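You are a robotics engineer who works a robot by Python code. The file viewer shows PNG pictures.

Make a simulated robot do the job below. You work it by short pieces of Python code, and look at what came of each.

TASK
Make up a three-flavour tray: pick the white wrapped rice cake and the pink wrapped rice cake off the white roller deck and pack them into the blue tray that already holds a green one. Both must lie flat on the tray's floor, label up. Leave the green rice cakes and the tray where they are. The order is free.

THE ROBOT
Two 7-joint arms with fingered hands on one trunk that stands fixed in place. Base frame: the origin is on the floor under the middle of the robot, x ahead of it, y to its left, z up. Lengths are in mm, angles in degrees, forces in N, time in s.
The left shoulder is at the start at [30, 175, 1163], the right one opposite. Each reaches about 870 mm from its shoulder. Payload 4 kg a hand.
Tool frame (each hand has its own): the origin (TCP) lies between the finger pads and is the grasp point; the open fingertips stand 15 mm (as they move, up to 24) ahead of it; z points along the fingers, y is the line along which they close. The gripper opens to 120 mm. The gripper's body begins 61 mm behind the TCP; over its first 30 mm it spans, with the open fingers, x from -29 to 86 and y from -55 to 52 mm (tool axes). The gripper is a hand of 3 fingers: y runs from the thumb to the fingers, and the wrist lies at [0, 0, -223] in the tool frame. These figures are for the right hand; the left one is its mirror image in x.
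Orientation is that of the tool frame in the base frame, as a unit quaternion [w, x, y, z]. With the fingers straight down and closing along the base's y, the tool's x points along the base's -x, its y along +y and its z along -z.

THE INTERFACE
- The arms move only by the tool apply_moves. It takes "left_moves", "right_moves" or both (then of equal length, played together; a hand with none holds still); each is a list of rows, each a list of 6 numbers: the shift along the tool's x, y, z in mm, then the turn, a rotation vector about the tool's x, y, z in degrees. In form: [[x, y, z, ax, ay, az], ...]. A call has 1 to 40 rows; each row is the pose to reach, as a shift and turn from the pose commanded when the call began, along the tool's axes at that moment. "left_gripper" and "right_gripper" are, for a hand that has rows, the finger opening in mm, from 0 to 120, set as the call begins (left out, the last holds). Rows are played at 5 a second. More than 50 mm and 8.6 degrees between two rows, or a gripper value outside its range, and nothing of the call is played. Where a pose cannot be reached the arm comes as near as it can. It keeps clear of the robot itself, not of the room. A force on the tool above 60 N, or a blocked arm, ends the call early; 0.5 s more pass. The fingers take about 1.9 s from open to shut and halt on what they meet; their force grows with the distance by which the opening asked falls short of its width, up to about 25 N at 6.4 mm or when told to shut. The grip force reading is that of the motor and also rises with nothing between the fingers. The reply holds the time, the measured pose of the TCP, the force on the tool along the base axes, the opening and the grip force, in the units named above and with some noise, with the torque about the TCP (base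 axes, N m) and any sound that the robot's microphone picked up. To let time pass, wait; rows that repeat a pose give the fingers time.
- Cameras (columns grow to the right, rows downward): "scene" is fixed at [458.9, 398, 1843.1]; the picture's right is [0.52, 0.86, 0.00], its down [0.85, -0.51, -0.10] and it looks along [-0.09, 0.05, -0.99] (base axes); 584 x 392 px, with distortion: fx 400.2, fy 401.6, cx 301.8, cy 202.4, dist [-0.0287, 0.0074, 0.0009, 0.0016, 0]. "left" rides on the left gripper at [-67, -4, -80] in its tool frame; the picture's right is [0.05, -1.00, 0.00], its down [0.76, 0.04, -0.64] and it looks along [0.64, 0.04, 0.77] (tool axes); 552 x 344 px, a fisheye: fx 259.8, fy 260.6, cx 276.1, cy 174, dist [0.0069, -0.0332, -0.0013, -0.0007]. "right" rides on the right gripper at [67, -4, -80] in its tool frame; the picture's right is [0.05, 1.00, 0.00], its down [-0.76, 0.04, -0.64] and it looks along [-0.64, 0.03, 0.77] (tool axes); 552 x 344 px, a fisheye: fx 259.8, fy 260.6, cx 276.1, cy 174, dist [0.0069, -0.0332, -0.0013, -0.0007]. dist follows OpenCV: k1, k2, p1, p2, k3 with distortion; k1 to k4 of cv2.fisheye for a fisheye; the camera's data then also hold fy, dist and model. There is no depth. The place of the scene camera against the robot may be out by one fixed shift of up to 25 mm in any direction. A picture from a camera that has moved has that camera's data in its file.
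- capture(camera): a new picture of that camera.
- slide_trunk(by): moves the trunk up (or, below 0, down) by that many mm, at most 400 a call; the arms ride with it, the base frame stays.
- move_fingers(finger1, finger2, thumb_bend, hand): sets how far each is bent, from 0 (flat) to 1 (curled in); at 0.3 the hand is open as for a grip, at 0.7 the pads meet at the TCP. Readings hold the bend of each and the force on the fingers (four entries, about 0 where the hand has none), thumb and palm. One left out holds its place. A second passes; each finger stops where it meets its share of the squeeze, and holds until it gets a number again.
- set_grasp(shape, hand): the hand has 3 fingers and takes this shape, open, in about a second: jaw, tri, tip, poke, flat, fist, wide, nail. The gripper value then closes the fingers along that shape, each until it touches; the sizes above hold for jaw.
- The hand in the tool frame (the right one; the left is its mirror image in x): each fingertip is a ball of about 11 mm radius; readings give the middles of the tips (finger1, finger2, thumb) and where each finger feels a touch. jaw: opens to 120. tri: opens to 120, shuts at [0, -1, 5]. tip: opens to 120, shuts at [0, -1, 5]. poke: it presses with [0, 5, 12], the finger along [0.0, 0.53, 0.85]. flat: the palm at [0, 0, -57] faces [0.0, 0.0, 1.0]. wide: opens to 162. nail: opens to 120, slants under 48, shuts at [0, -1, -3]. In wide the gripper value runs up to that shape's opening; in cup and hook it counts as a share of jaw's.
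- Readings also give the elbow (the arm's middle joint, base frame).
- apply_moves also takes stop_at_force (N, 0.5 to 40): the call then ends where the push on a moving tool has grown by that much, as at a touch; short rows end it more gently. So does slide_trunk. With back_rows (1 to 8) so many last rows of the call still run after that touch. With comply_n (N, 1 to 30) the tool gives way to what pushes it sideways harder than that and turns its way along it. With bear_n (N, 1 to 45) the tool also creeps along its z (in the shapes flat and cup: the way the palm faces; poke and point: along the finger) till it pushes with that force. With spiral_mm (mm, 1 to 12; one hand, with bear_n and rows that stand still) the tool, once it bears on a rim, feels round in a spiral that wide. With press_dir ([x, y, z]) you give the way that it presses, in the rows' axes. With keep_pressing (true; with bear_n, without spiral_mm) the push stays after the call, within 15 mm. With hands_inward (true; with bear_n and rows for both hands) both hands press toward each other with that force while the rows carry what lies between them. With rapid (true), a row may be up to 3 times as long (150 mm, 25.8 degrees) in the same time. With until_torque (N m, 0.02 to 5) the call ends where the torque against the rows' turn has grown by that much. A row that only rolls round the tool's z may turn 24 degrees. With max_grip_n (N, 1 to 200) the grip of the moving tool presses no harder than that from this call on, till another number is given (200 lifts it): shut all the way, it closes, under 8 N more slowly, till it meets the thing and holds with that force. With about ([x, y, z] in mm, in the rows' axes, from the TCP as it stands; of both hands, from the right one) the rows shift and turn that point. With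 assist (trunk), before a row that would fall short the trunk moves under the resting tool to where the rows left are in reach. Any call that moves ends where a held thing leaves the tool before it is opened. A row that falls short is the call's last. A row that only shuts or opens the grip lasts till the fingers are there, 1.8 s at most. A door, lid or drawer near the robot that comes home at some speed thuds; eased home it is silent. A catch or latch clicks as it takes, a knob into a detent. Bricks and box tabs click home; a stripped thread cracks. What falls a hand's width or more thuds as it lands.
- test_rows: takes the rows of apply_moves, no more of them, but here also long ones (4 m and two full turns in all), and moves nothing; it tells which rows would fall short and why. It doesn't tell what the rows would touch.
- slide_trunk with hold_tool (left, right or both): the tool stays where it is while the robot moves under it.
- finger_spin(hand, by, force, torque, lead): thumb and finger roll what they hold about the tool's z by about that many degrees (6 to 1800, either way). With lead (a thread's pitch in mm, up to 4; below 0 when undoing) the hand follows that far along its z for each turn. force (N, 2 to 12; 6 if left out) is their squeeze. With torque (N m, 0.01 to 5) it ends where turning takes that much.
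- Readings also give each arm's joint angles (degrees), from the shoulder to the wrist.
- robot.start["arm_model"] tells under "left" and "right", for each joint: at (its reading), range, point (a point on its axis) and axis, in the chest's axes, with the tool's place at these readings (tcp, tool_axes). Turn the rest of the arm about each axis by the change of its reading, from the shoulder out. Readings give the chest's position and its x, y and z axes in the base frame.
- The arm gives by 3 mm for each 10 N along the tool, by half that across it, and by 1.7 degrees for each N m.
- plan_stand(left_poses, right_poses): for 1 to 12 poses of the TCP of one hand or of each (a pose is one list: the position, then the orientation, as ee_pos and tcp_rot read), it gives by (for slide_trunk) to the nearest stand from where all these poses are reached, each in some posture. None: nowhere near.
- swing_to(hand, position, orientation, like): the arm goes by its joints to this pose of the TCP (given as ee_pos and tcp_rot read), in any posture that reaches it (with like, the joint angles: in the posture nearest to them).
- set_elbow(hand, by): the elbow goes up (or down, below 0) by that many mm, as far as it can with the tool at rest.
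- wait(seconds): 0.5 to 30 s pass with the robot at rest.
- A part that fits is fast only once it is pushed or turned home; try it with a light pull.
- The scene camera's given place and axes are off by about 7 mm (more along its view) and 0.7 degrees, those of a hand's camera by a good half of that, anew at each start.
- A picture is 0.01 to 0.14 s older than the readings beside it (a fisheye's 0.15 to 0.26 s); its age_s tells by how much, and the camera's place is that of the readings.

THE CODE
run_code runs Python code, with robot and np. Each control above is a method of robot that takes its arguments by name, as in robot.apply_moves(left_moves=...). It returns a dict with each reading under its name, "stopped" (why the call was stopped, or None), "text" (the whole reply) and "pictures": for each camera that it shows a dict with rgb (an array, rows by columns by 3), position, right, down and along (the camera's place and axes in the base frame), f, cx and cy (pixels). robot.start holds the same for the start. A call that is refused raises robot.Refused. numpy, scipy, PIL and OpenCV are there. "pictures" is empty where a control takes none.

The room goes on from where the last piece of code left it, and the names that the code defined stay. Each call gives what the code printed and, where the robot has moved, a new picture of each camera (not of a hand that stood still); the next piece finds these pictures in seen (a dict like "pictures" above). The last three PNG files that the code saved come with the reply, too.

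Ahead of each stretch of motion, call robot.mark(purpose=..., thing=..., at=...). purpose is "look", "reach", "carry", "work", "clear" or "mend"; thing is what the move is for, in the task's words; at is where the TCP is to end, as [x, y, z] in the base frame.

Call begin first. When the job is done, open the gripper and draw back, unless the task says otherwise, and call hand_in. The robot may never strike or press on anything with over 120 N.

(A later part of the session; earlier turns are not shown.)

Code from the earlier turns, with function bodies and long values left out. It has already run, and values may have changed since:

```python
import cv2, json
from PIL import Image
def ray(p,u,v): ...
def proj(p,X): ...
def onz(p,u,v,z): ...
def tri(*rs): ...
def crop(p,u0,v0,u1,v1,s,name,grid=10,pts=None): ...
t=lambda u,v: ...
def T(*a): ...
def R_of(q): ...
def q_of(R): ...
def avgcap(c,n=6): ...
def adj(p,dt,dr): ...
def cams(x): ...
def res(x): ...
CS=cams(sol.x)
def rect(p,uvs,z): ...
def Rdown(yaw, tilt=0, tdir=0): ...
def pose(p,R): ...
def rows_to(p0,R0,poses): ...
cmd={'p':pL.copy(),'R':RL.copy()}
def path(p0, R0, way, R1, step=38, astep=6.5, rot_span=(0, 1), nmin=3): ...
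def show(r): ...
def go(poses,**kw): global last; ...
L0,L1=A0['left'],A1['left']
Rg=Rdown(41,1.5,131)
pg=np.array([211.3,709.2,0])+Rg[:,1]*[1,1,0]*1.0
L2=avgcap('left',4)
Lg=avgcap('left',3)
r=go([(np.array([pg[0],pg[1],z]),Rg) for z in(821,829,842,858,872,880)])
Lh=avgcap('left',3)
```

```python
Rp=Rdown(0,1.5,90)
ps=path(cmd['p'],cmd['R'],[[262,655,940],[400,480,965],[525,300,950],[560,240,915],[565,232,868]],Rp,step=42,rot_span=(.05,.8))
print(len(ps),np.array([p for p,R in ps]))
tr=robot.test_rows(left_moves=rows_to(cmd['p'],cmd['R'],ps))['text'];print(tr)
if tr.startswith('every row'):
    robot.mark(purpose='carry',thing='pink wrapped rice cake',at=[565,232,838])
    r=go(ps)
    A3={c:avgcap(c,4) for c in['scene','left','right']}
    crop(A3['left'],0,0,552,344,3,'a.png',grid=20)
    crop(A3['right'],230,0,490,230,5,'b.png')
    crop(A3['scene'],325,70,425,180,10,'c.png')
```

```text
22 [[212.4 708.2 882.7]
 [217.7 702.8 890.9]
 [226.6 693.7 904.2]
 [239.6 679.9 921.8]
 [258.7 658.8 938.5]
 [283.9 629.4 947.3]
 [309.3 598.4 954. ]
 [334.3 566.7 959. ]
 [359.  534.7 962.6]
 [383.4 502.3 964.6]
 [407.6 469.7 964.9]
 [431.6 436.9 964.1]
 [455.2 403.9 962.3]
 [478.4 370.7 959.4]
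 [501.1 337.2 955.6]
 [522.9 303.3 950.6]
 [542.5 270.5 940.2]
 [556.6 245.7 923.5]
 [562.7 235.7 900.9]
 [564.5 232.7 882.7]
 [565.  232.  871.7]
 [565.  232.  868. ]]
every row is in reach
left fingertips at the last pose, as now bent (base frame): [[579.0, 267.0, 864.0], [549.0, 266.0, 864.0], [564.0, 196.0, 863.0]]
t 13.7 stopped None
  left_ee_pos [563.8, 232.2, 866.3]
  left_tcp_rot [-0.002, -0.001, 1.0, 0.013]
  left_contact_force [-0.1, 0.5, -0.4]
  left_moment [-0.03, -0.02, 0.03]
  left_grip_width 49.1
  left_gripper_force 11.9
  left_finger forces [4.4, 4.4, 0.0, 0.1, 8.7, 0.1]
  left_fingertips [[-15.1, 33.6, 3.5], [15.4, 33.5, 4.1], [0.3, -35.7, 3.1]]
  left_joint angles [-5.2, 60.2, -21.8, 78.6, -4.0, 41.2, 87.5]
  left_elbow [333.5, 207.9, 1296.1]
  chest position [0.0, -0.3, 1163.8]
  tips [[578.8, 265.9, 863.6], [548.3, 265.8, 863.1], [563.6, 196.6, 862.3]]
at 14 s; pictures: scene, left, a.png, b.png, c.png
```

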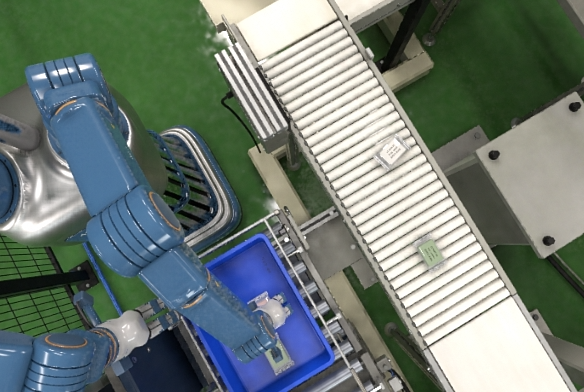

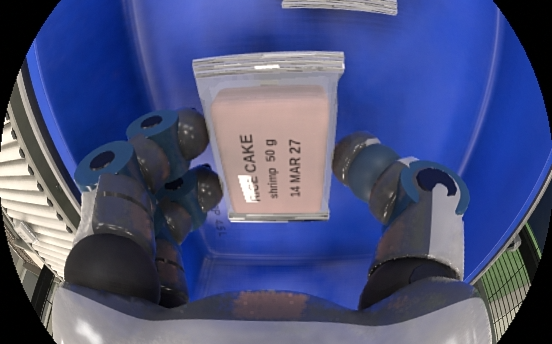

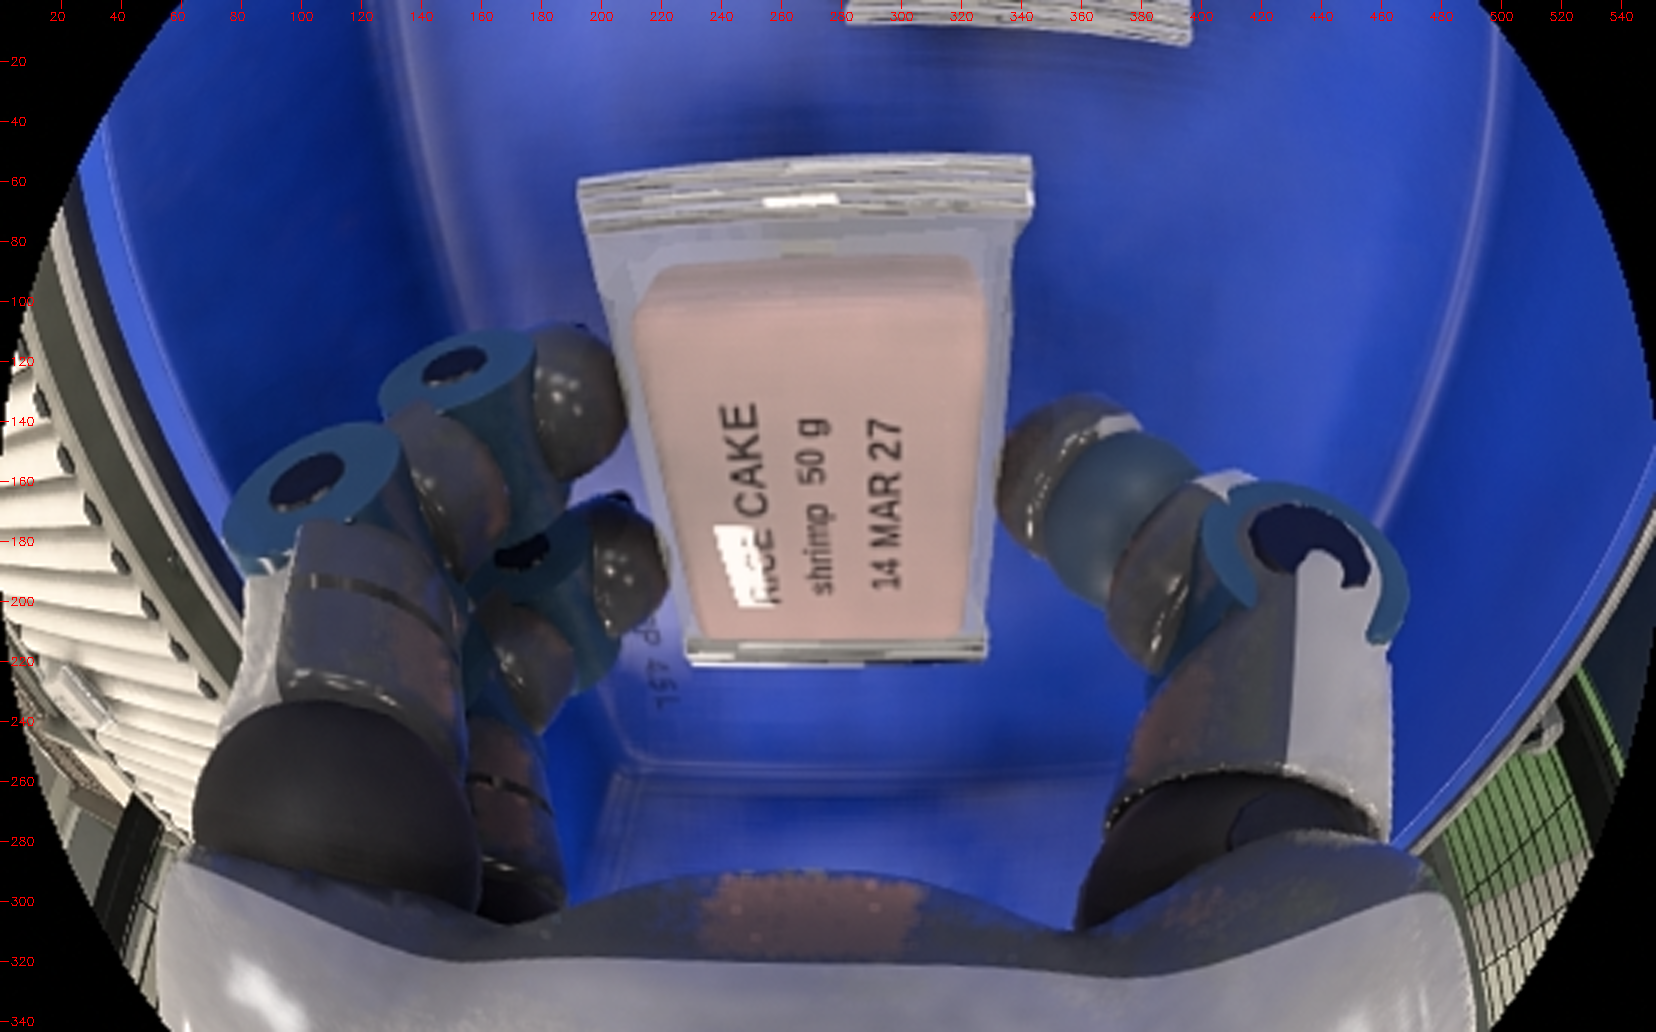

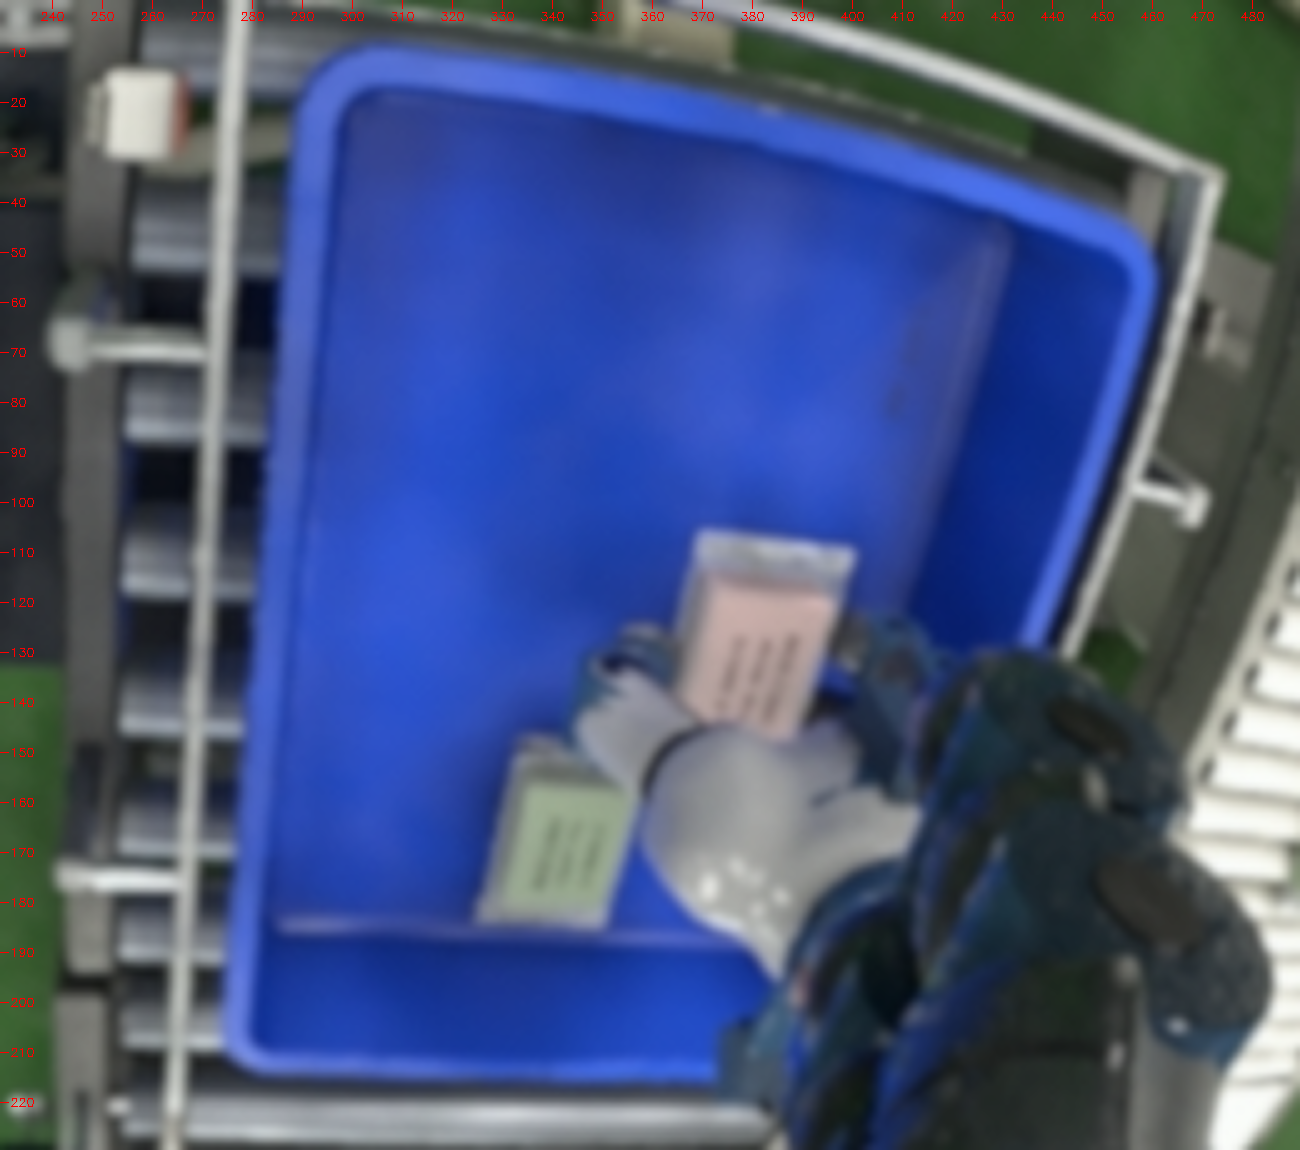

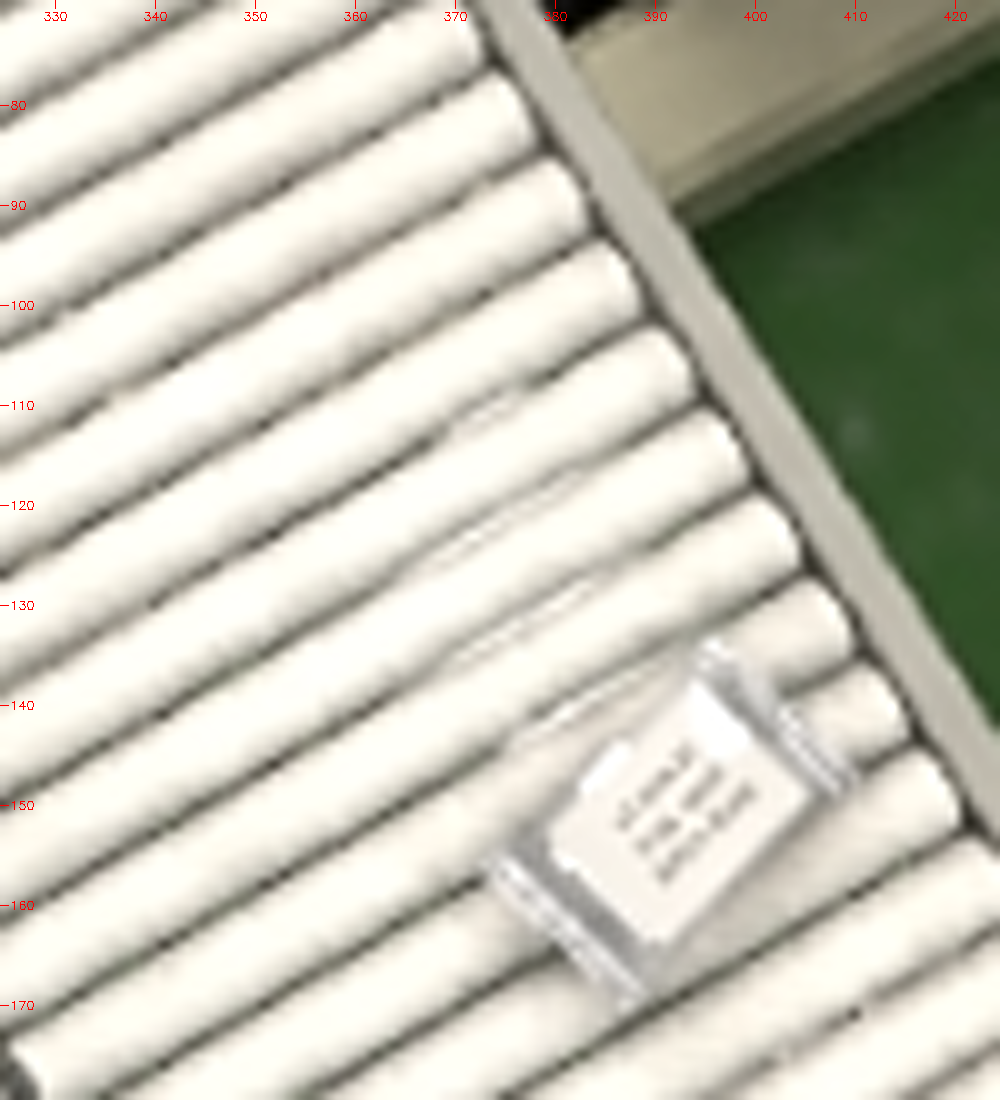

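```python
L3,R3=A3['left'],A3['right']
print(tri(ray(L3,281,8),ray(CS['right'],361.5,149)),tri(ray(L3,396.5,15),ray(CS['right'],332.5,147)))
print(onz(L3,281,8,826),onz(L3,396.5,15,826))
for z in(815,820):print([onz(L3,u,v,z) for u,v in[(215,254),(290,257),(360,255),(135,30),(497,30)]])
zc=L3['position'][2]-897.7+811
print(rect(L3,[(229,221),(192.5,59.5),(343,51),(328.5,219)],zc),L3['position'])
```

```text
(array([622.7, 227.3, 824.6]), [0.7, 0.7]) (array([622.8, 172.6, 823.2]), [1.0, 1.0])
[622.4 227.9 826. ] [622.3 174.5 826. ]
[array([419. , 300.2, 815. ]), array([415.5, 227.5, 815. ]), array([413.4, 158.9, 815. ]), array([622.5, 306.4, 815. ]), array([630.9,  93.7, 815. ])]
[array([427.1, 297.4, 820. ]), array([423.6, 227.5, 820. ]), array([421.6, 161.4, 820. ]), array([622.8, 303.4, 820. ]), array([630.8,  98.8, 820. ])]
(array([567.3, 233.1, 859.6]), np.float64(84.73855044050804), np.float64(52.10233137147952), np.float64(0.1204791006860698), np.float64(-89.5558320170153)) [630.2 226.5 946.3]
at 14 s; pictures: none, as the robot has not moved
```

```python
r=go([(np.array([565,232,z]),Rp) for z in(862,853,846,841,838,835.5,833.5,831.5,829.5,827.5,825.5)],stop_at_force=2.5)
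print(r.get('left_touch'))
```

```text
t 16.3 stopped stopped in row 9 (left hand): the force on the tool changed by as much as was asked; the commanded pose now lies on the row's line, as far along as the tool got
  left_ee_pos [564.6, 231.7, 832.2]
  left_tcp_rot [-0.001, -0.001, 1.0, 0.013]
  left_contact_force [-0.3, 0.9, 0.9]
  left_moment [-0.06, 0.01, 0.02]
  left_grip_width 47.4
  left_gripper_force 10.2
  left_finger forces [4.1, 4.2, 0.0, 0.0, 8.8, 0.0]
  left_fingertips [[-15.1, 33.6, 3.5], [15.4, 33.5, 4.1], [0.3, -36.4, 4.1]]
  left_joint angles [-3.6, 64.3, -21.4, 76.6, -3.5, 38.7, 87.2]
  left_elbow [345.2, 211.4, 1271.3]
  chest position [-0.3, -0.3, 1163.8]
  tips [[579.6, 265.4, 829.5], [549.1, 265.3, 829.0], [564.4, 195.4, 827.2]]
[[-15.3, 25.9, 7.8], [14.8, 26.3, 8.0], [-0.7, -26.6, 7.0]]
at 16 s; pictures: scene, left
```

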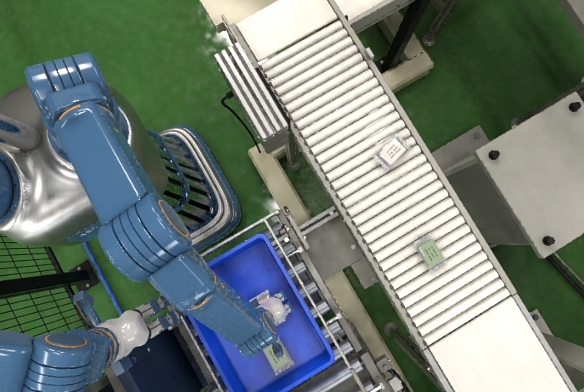

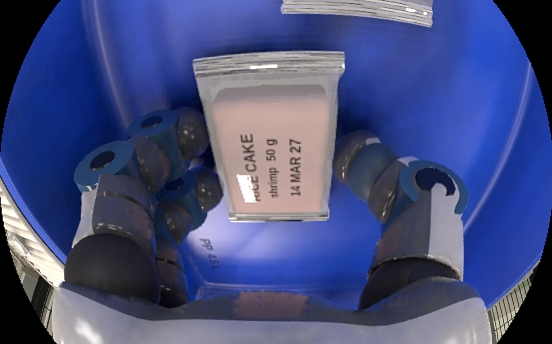

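```python
def Rlean(yaw,tx,ty):
    # tx: lean toward tool +y (lowers the thumb); ty: lean toward tool +x
    R=Rdown(yaw);v=tx*R[:,1]+ty*R[:,0]
    return Rdown(yaw,np.hypot(tx,ty),np.degrees(np.arctan2(v[1],v[0])))
Rw=Rlean(-76,3,7)
wc=np.array([380.5,716,816.]);wg=wc-5*np.array([np.cos(np.radians(104)),np.sin(np.radians(104)),0])
pre=wg-80*Rw[:,2]
print(Rw[:,2]*100,pre,np.linalg.norm(wg-223*Rw[:,2]-[29.4,174.7,1163.6]))
cmd['p']=np.array([565,232,832.3]);cmd['R']=Rp
ps=path(cmd['p'],cmd['R'],[[565,232,880],[555,255,930],[510,360,955],[430,580,945],pre+[2,-15,15],pre],Rw,step=46,rot_span=(.13,.92))
tr=robot.test_rows(left_moves=rows_to(cmd['p'],cmd['R'],ps+[(wg-40*Rw[:,2],Rw),(wg,Rw),(wg-[0,0,4],Rw)]))['text'];print(len(ps),tr)
print(np.array([p for p,R in ps]))
if tr.startswith('every row'):
    robot.mark(purpose='clear',thing='pink wrapped rice cake',at=[565,232,880])
    r=go([(cmd['p'].copy(),Rp)],left_gripper=70)
    robot.mark(purpose='reach',thing='white wrapped rice cake',at=[float(x) for x in wg])
    r=go(ps)
    A4={c:avgcap(c,4) for c in['scene','left','right']}
    crop(A4['left'],150,0,400,200,5,'a.png',pts=proj(A4['left'],[[380.5,716,820]]))
    crop(A4['right'],230,0,490,230,4,'b.png')
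```

```text
[  2.1  13.1 -99.1] [380.  700.7 895.3] 627.8233535413327
20 every row is in reach
left fingertips at the last pose, as now bent (base frame): [[417.0, 706.0, 808.0], [410.0, 734.0, 812.0], [345.0, 703.0, 807.0]]
[[565.  232.  836.3]
 [565.  232.  848.3]
 [565.  232.  868.4]
 [563.8 234.7 896.1]
 [556.6 251.4 926.9]
 [542.  284.7 943.2]
 [526.4 320.6 951.6]
 [511.  357.5 955. ]
 [496.7 394.9 954.7]
 [483.2 432.7 953.8]
 [470.1 470.5 952.4]
 [457.  508.4 950.3]
 [443.3 546.  947.8]
 [428.7 583.2 944.7]
 [411.1 618.6 938.1]
 [395.2 649.3 928.1]
 [385.2 673.2 917.2]
 [381.3 689.9 907.1]
 [380.2 698.1 898.3]
 [380.  700.7 895.3]]
t 17.7 stopped None
  left_ee_pos [564.7, 231.7, 831.7]
  left_tcp_rot [-0.001, -0.001, 1.0, 0.013]
  left_contact_force [0.3, 0.9, 1.0]
  left_moment [-0.03, 0.01, 0.01]
  left_grip_width 70.6
  left_gripper_force 0.0
  left_finger forces [0.0, 0.0, 0.0, 0.0, 0.0, 0.0]
  left_fingertips [[-15.5, 44.8, 5.3], [14.2, 45.4, 4.8], [0.5, -48.3, 2.5]]
  left_joint angles [-3.7, 64.4, -21.5, 76.6, -3.5, 38.7, 87.2]
  left_elbow [344.9, 204.2, 1273.8]
  chest position [-0.1, -0.3, 1163.8]
  tips [[580.1, 276.7, 827.5], [550.4, 277.2, 828.1], [564.3, 183.5, 827.9]]
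t 22.1 stopped None
  left_ee_pos [379.3, 700.0, 896.2]
  left_tcp_rot [-0.035, 0.616, 0.785, 0.057]
  left_contact_force [-0.2, -0.8, 0.7]
  left_moment [0.0, 0.02, -0.01]
  left_grip_width 69.4
  left_gripper_force 0.1
  left_finger forces [0.1, 0.0, 0.0, 0.0, 0.0, 0.1]
  left_fingertips [[-15.5, 44.8, 5.3], [14.2, 45.4, 4.8], [0.2, -46.9, 2.5]]
  left_joint angles [53.0, 52.9, -3.4, 52.2, -15.2, 52.5, -34.0]
  left_elbow [202.5, 452.9, 1245.2]
  chest position [-0.2, -0.3, 1163.8]
  tips [[426.6, 696.3, 891.1], [420.1, 725.0, 895.3], [333.8, 689.5, 891.6]]
at 22 s; pictures: scene, left, a.png, b.png
```

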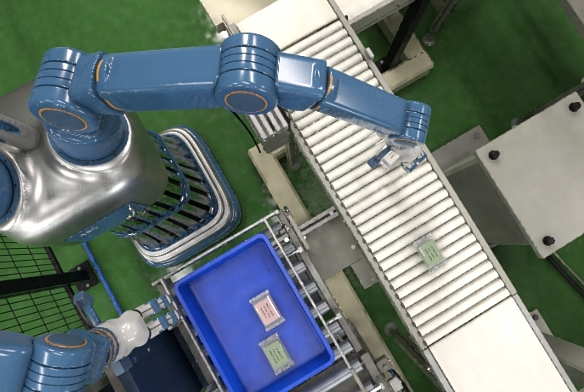

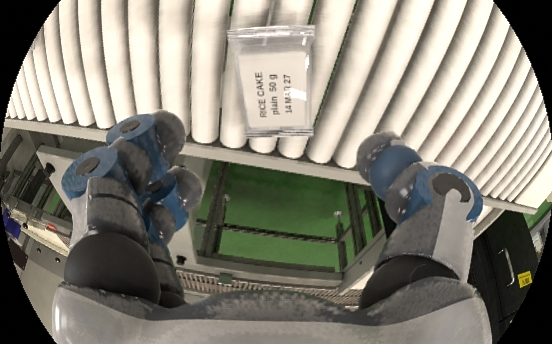

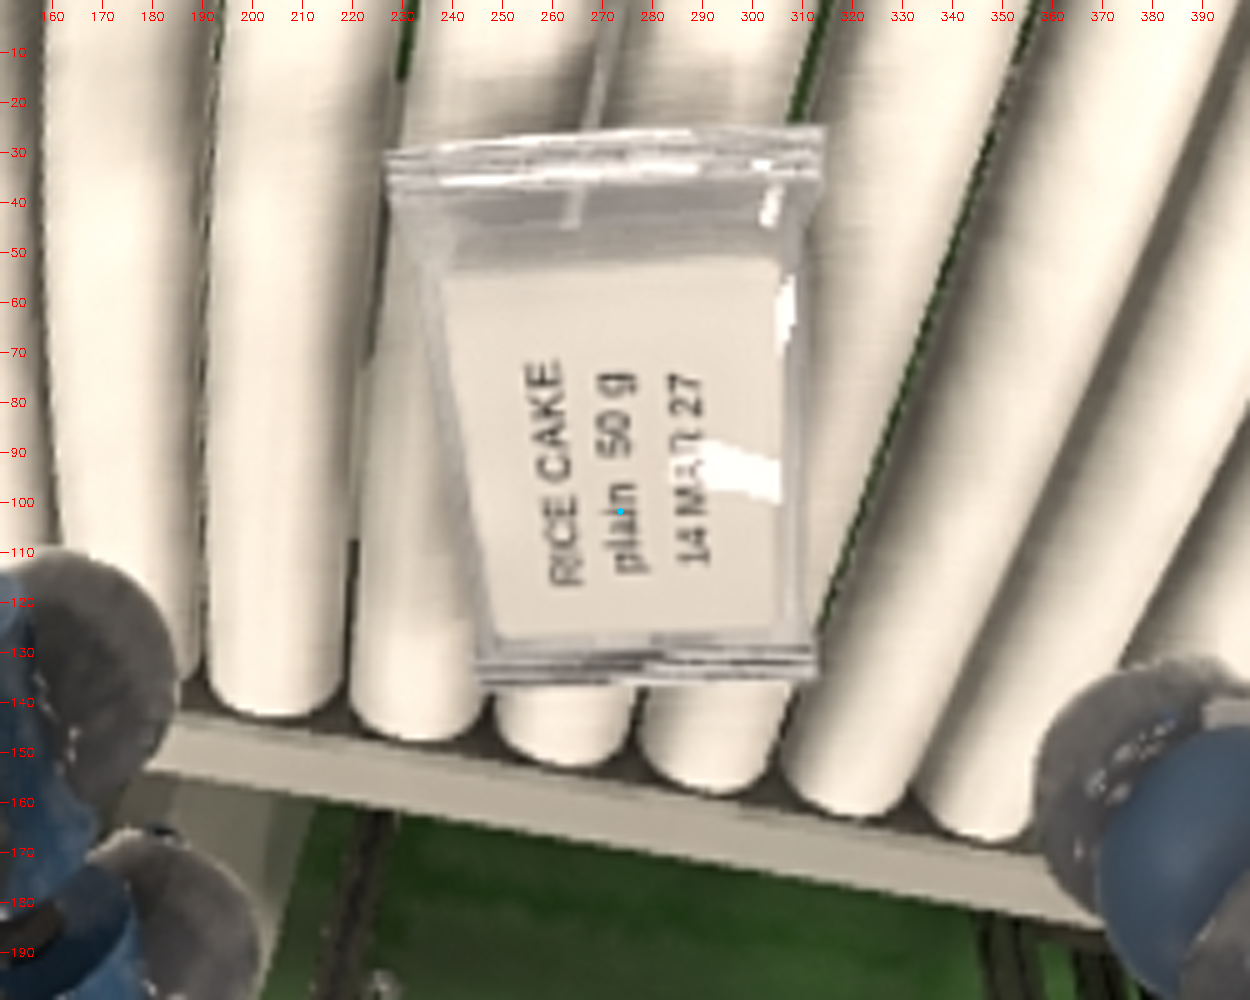

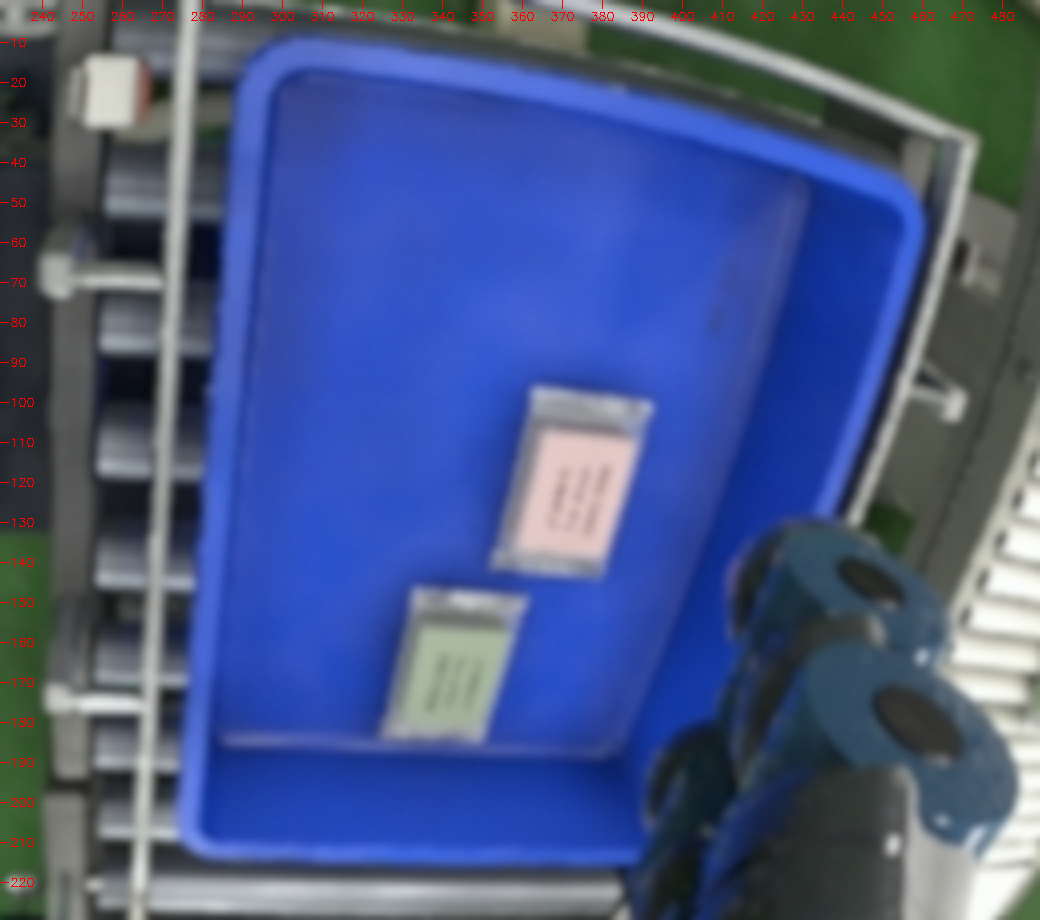

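```python
L4=A4['left']
print(rect(L4,[(249,127),(238,55),(306,51.5),(304.5,124.5)],818))
print(rect(L4,[(244.5,137),(226.5,30),(314.5,24.8),(313,135)],810.5))
print(rect(L1,[(244.5,145),(230,31.5),(314.5,26.5),(313.5,142)],810.5))
for uv in[(192,25),(190.5,120),(230,10),(220,115),(270,10),(310,15),(316,115),(347,30),(339,55)]:print(onz(L4,*uv,790))
print(rect(CS['right'],[(362.5,95.5),(352.5,142),(379.5,144),(393,99.5)],824.5))
```

```text
(array([381.4, 709.6, 818. ]), np.float64(55.47714026317849), np.float64(40.65234405019016), np.float64(-76.35862997987722), np.float64(-165.04136846047726))
(array([381.4, 709.8, 810.5]), np.float64(86.0872232398608), np.float64(53.600617461245356), np.float64(-75.71838739614091), np.float64(-165.47567495452455))
(array([211.7, 709.9, 810.5]), np.float64(87.15168917240257), np.float64(53.146034345801034), np.float64(40.82539225888066), np.float64(-49.106230239220075))
[447.  679.5 790. ]
[447.5 765.4 790. ]
[420.8 665.9 790. ]
[421.  755.6 790. ]
[394.3 661.9 790. ]
[367.7 659.8 790. ]
[342.3 739.1 790. ]
[340.5 663.6 790. ]
[340.3 683.7 790. ]
(array([564.8, 232.2, 824.5]), np.float64(89.34318444401234), np.float64(54.32742657813618), np.float64(0.5523242401574701), np.float64(90.26964463566318))
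at 22 s; pictures: none, as the robot has not moved
```

```python
Rw=Rlean(-75.7,2,5)
u=np.array([np.cos(np.radians(104.3)),np.sin(np.radians(104.3)),0]);v=np.array([u[1],-u[0],0])
wg=np.array([381.4,710.3,0])-3.5*u+0.6*v
ps=path(cmd['p'],cmd['R'],[wg+[0,-1,850],wg+[0,0,829]],Rw,step=22,rot_span=(0,.8))
ps2=[(wg+[0,0,z],Rw) for z in(825,822,820,818.5,817,815.5,814,812.5)]
tr=robot.test_rows(left_moves=rows_to(cmd['p'],cmd['R'],ps+ps2))['text'];print(wg,len(ps),tr)
if tr.startswith('every row'):
    robot.mark(purpose='reach',thing='white wrapped rice cake',at=[float(wg[0]),float(wg[1]),818])
    r=go(ps,left_gripper=64)
    r=go(ps2,stop_at_force=2.5)
    print(r.get('left_touch'))
    L5=avgcap('left',4);crop(L5,140,40,420,240,5,'a.png')
```

```text
[382.8 707.1   0. ] 5 every row is in reach
left fingertips at the last pose, as now bent (base frame): [[429.0, 704.0, 808.0], [421.0, 733.0, 811.0], [336.0, 696.0, 808.0]]
t 23.5 stopped None
  left_ee_pos [381.4, 706.0, 829.6]
  left_tcp_rot [-0.026, 0.613, 0.789, 0.041]
  left_contact_force [0.5, 0.3, -0.2]
  left_moment [0.0, 0.01, 0.0]
  left_grip_width 63.5
  left_gripper_force 0.0
  left_finger forces [0.0, 0.1, 0.0, 0.1, 0.1, 0.1]
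  left_fingertips [[-15.1, 41.4, 5.2], [15.4, 43.3, 4.9], [0.6, -43.3, 3.2]]
  left_joint angles [55.2, 65.1, -2.5, 38.7, -13.8, 55.3, -35.8]
  left_elbow [209.4, 457.9, 1177.9]
  chest position [-0.2, -0.3, 1163.8]
  tips [[425.3, 702.1, 824.4], [419.6, 732.0, 827.5], [339.3, 696.3, 825.0]]
t 25.3 stopped stopped in row 7 (left hand): the force on the tool changed by as much as was asked; the commanded pose now lies on the row's line, as far along as the tool got
  left_ee_pos [382.2, 707.9, 819.0]
  left_tcp_rot [-0.027, 0.614, 0.788, 0.04]
  left_contact_force [0.4, 0.8, 1.6]
  left_moment [-0.05, 0.07, 0.02]
  left_grip_width 63.5
  left_gripper_force 0.0
  left_finger forces [0.0, 0.0, 0.0, 0.1, 2.1, 0.0]
  left_fingertips [[-15.1, 41.4, 5.2], [15.4, 43.3, 4.9], [-0.1, -44.5, 3.5]]
  left_joint angles [55.4, 67.5, -2.5, 35.5, -13.7, 56.0, -36.2]
  left_elbow [211.5, 458.5, 1164.4]
  chest position [-0.3, -0.5, 1163.8]
  tips [[426.1, 703.9, 813.7], [420.4, 733.8, 816.8], [339.1, 697.3, 814.2]]
[None, None, [-7.2, -48.2, 16.8]]
at 25 s; pictures: scene, left, a.png
```

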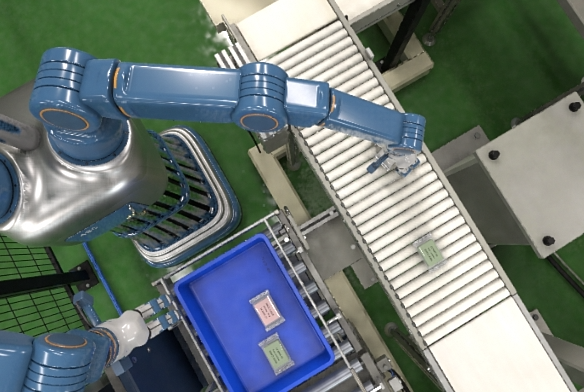

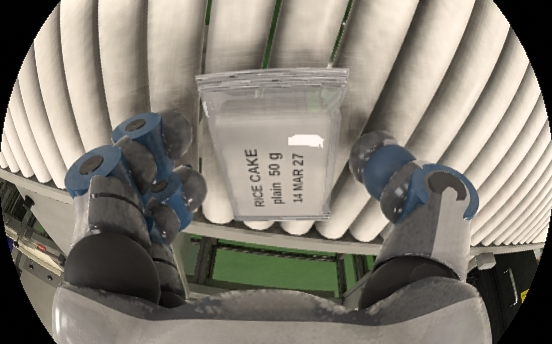

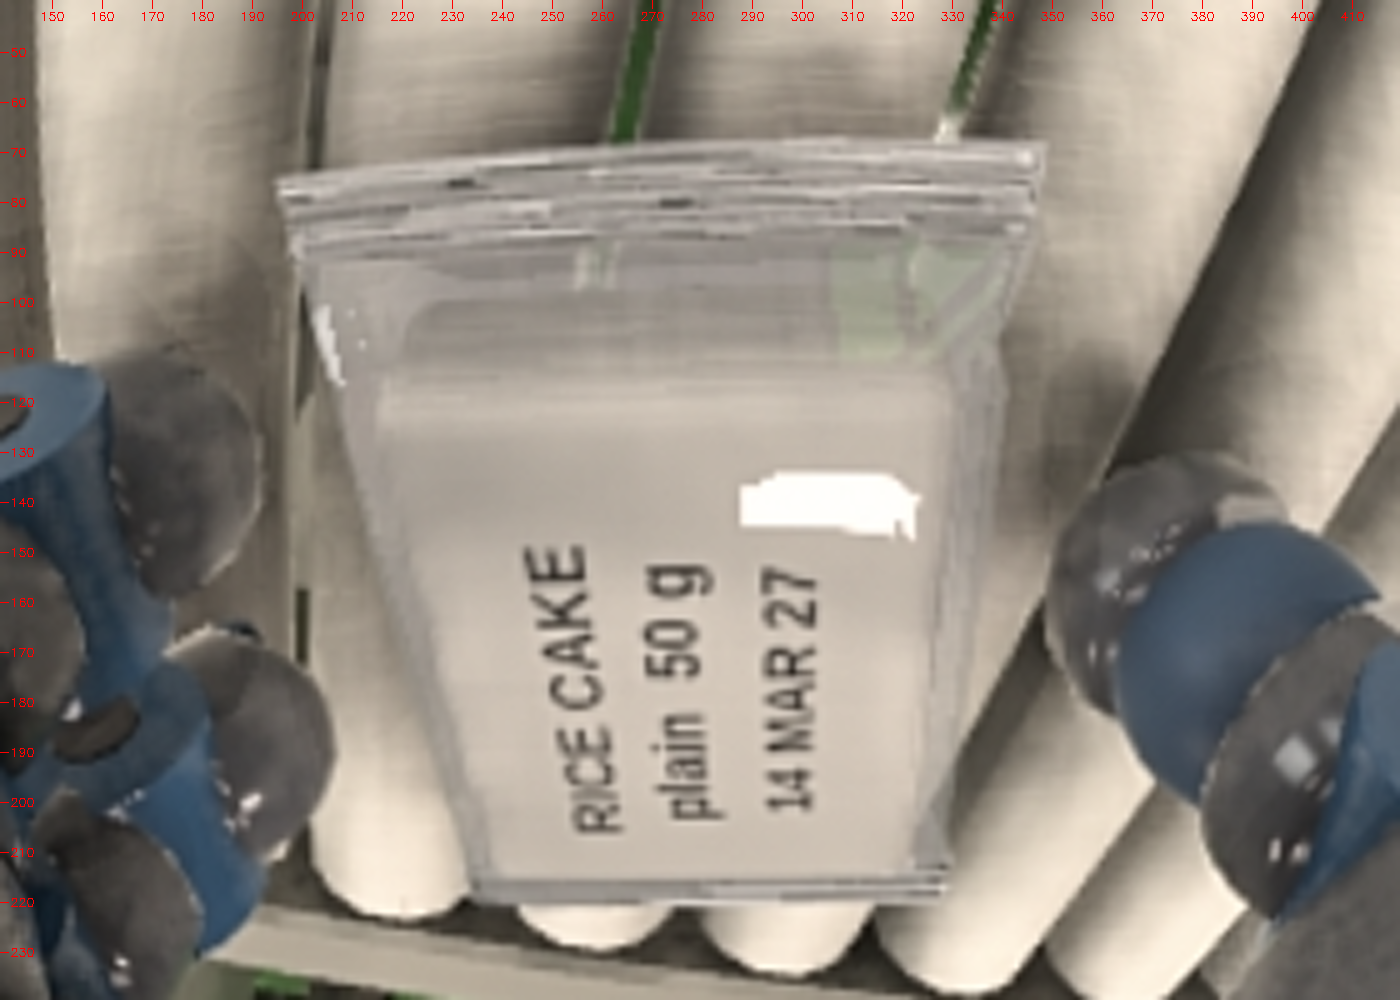

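```python
cmd['p']=wg+[0,0,819.0];cmd['R']=Rw
r=go([(cmd['p'].copy(),Rw)],left_gripper=30,max_grip_n=12)
print(r.get('left_touch'),r.get('left_mean force'))
Lg=avgcap('left',3)
f=r['left_finger forces']
if 44<r['left_grip_width']<54 and min(f[0],f[1])>1.5:
    robot.mark(purpose='carry',thing='white wrapped rice cake',at=[468,235,833])
    r=go([(wg+[0,dy,z],Rw) for dy,z in((0,822),(0,830),(-1,843),(-3,858),(-6,871),(-8,878))])
    print(r.get('left_touch'))
    Lh=avgcap('left',3)
    Image.fromarray(cv2.resize(np.hstack([Lg['rgb'][30:250,150:410],Lh['rgb'][30:250,150:410]]),None,fx=3,fy=3,interpolation=cv2.INTER_CUBIC)).save('a.png')
```

```text
t 26.6 stopped None
  left_ee_pos [380.5, 708.3, 819.2]
  left_tcp_rot [-0.026, 0.613, 0.789, 0.04]
  left_contact_force [1.0, -0.6, 2.1]
  left_moment [0.0, 0.01, 0.0]
  left_grip_width 48.6
  left_gripper_force 4.3
  left_finger forces [2.3, 1.3, 0.0, 0.0, 3.8, 0.0]
  left_fingertips [[-14.9, 35.6, 5.9], [15.4, 34.3, 4.9], [0.1, -36.0, 2.4]]
  left_joint angles [55.6, 67.3, -2.4, 35.9, -13.7, 55.7, -36.2]
  left_elbow [208.9, 456.0, 1160.3]
  chest position [-0.3, -0.3, 1163.8]
  tips [[418.7, 703.2, 813.1], [410.0, 732.0, 816.8], [345.6, 699.8, 815.7]]
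[[-16.1, 27.4, 7.7], [14.4, 25.5, 7.9], [-0.8, -28.7, 8.3]] [-0.41, -0.1, 1.88]
at 27 s; pictures: scene, left
```

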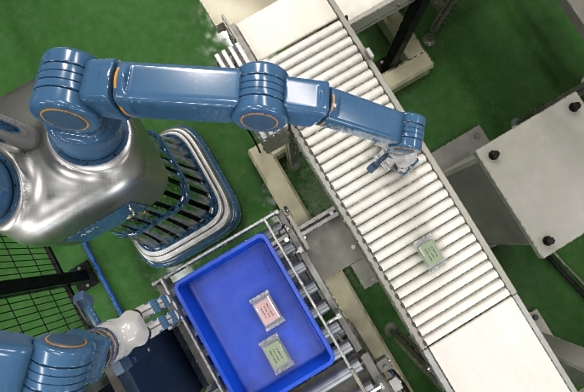

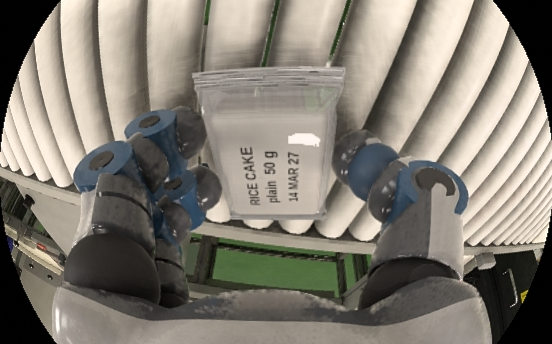

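```python
r=robot.wait(seconds=0.5);show(r);print(r.get('left_touch'))
```

```text
t 27.1 stopped None
  left_ee_pos [380.4, 708.0, 819.0]
  left_tcp_rot [-0.026, 0.613, 0.789, 0.04]
  left_contact_force [0.5, 0.3, 1.6]
  left_moment [0.0, -0.01, -0.01]
  left_grip_width 48.9
  left_gripper_force 5.5
  left_finger forces [2.8, 1.6, 0.1, 0.0, 4.7, 0.1]
  left_fingertips [[-14.7, 35.5, 4.4], [14.8, 34.3, 3.4], [0.1, -36.0, 2.4]]
  left_joint angles [55.5, 67.2, -2.4, 36.1, -13.7, 55.6, -36.2]
  left_elbow [209.3, 459.1, 1162.2]
  chest position [-0.2, -0.2, 1163.8]
  tips [[418.5, 703.0, 814.4], [410.0, 731.0, 818.0], [345.5, 699.5, 815.5]]
[[-15.8, 27.0, 8.2], [14.8, 26.3, 8.0], [-0.3, -29.1, 9.3]]
at 27 s; pictures: scene
```

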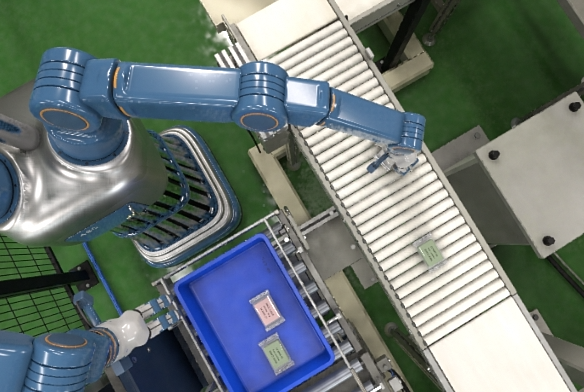

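```python
Lg=avgcap('left',3)
robot.mark(purpose='carry',thing='white wrapped rice cake',at=[468,235,833])
r=go([(wg+[0,dy,z],Rw) for dy,z in((0,821.5),(0,826),(0,833),(-1,842),(-2,850),(-3,854))])
print(r.get('left_touch'))
Lh=avgcap('left',3)
Image.fromarray(cv2.resize(np.hstack([Lg['rgb'][30:250,150:410],Lh['rgb'][30:250,150:410]]),None,fx=3,fy=3,interpolation=cv2.INTER_CUBIC)).save('a.png')
```

```text
t 28.5 stopped stopped in row 5 (left hand): the held thing left the tool; the commanded pose is now the measured one
  left_ee_pos [381.9, 706.1, 835.0]
  left_tcp_rot [-0.026, 0.613, 0.789, 0.04]
  left_contact_force [1.2, -0.1, 0.9]
  left_moment [-0.07, 0.0, 0.0]
  left_grip_width 32.5
  left_gripper_force 4.7
  left_finger forces [0.5, 0.0, 0.0, 0.0, 0.3, 0.1]
  left_fingertips [[-15.5, 28.4, 5.6], [15.2, 28.2, 5.6], [-0.4, -28.0, 3.8]]
  left_joint angles [55.1, 64.2, -2.6, 39.6, -13.7, 55.2, -35.9]
  left_elbow [212.0, 456.7, 1179.5]
  chest position [0.1, 0.3, 1163.8]
  tips [[413.3, 698.7, 828.9], [405.5, 728.2, 831.7], [354.9, 699.2, 830.3]]
[[-16.0, 22.8, 13.7], None, None]
at 29 s; pictures: scene, left, a.png
```

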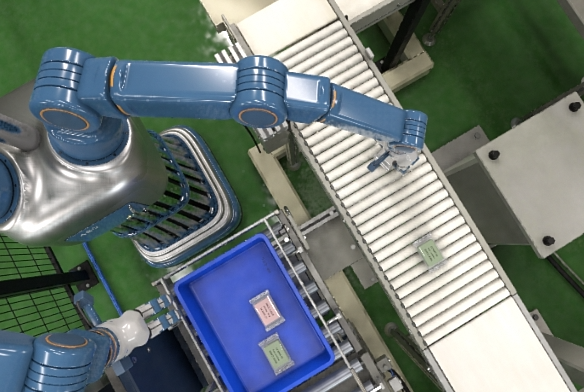

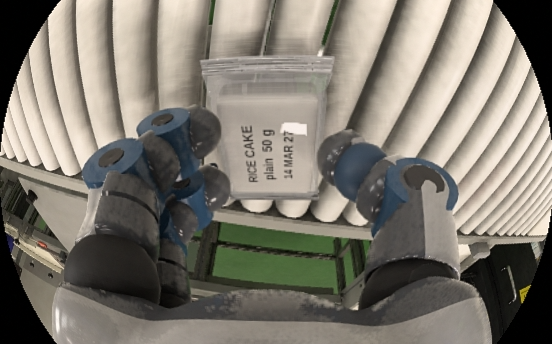

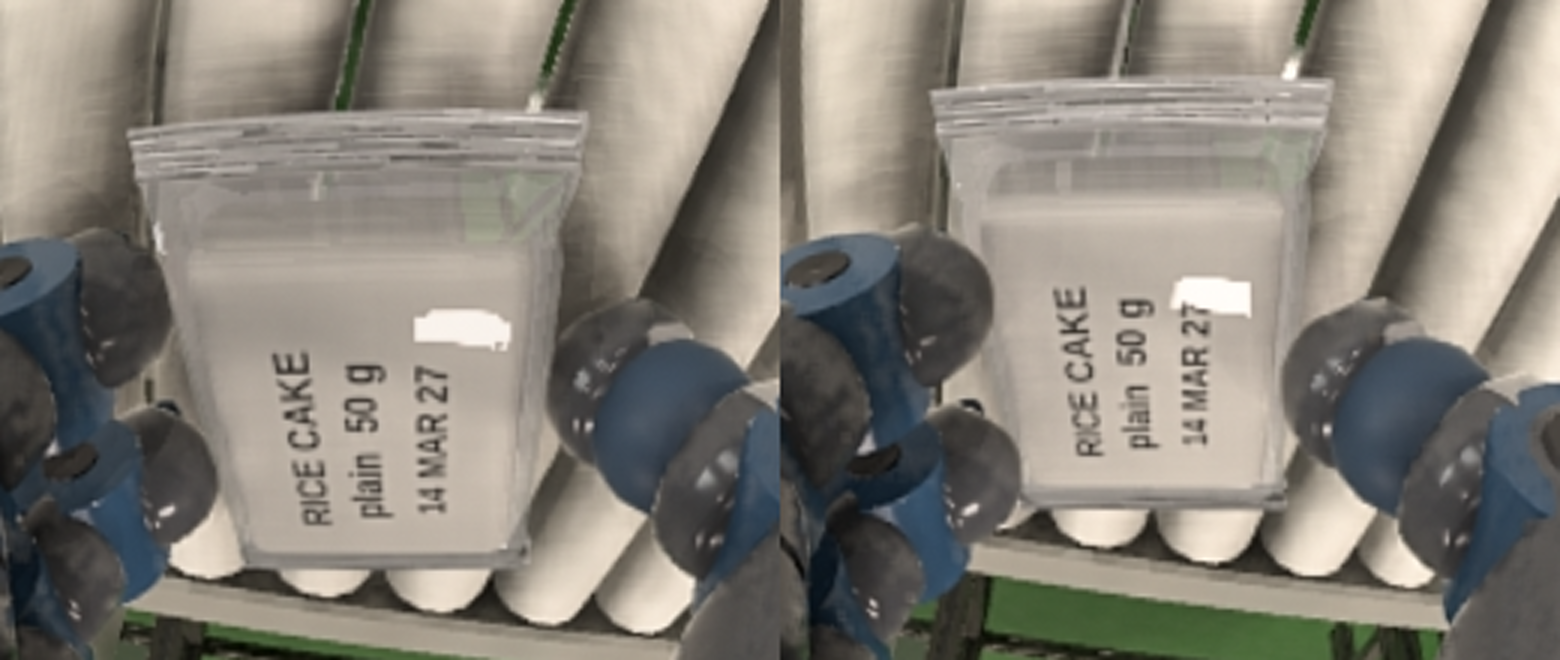

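```python
L6=Lh
crop(L6,140,40,420,240,5,'a.png')
for nm,a,b in[('E',(254.3,72.3),(244.3,150.5)),('R',(266.5,116.3),(263.7,206)),('7',(283.5,74.5),(292.5,153.5)),('1',(291.3,112),(301.7,200.5)),('w1',(226.5,30),(194.7,75.5)),('w2',(314.5,24.8),(348.5,68)),('w3',(313,135),(329,219)),('w4',(244.5,137),(233.5,220))]:
    print(nm,tri(ray(L4,*a),ray(L5,*b)))
for tx,ty,off in[(1.5,4,3.5),(1.5,3,3.5),(1.5,2,5),(1.5,2,8),(1.5,1,8),(1.5,0,8),(1.5,0,0)]:
    R=Rlean(-75.7,tx,ty);p=np.array([381,710.3,817.5])-off*u
    print(tx,ty,off,round(np.linalg.norm(p-223*R[:,2]-[29.4,174.7,1163.6]),1),robot.test_rows(left_moves=rows_to(cmd['p'],cmd['R'],[(p,R)]))['text'].split('\nleft fingertips')[0])
```

```text
E (array([396. , 696. , 822.1]), [0.1, 0.1])
R (array([383.5, 728. , 821.1]), [0.2, 0.2])
7 (array([378.3, 694.4, 821.2]), [0.1, 0.1])
1 (array([367.4, 721.6, 820. ]), [0.1, 0.1])
w1 (array([417.8, 674.6, 810.7]), [0.0, 0.0])
w2 (array([366.2, 661.4, 810.7]), [0.0, 0.0])
w3 (array([345.3, 743.4, 812.3]), [0.1, 0.1])
w4 (array([396.9, 757.6, 811.3]), [0.1, 0.1])
1.5 4 3.5 635.8 every row is in reach
1.5 3 3.5 638.3 every row is in reach
1.5 2 5 639.8 every row is in reach
1.5 2 8 637.8 every row is in reach
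1.5 1 8 640.3 every row is in reach
1.5 0 8 642.9 every row is in reach
1.5 0 0 648.2 every row is in reach
at 29 s; pictures: scene, a.png
```

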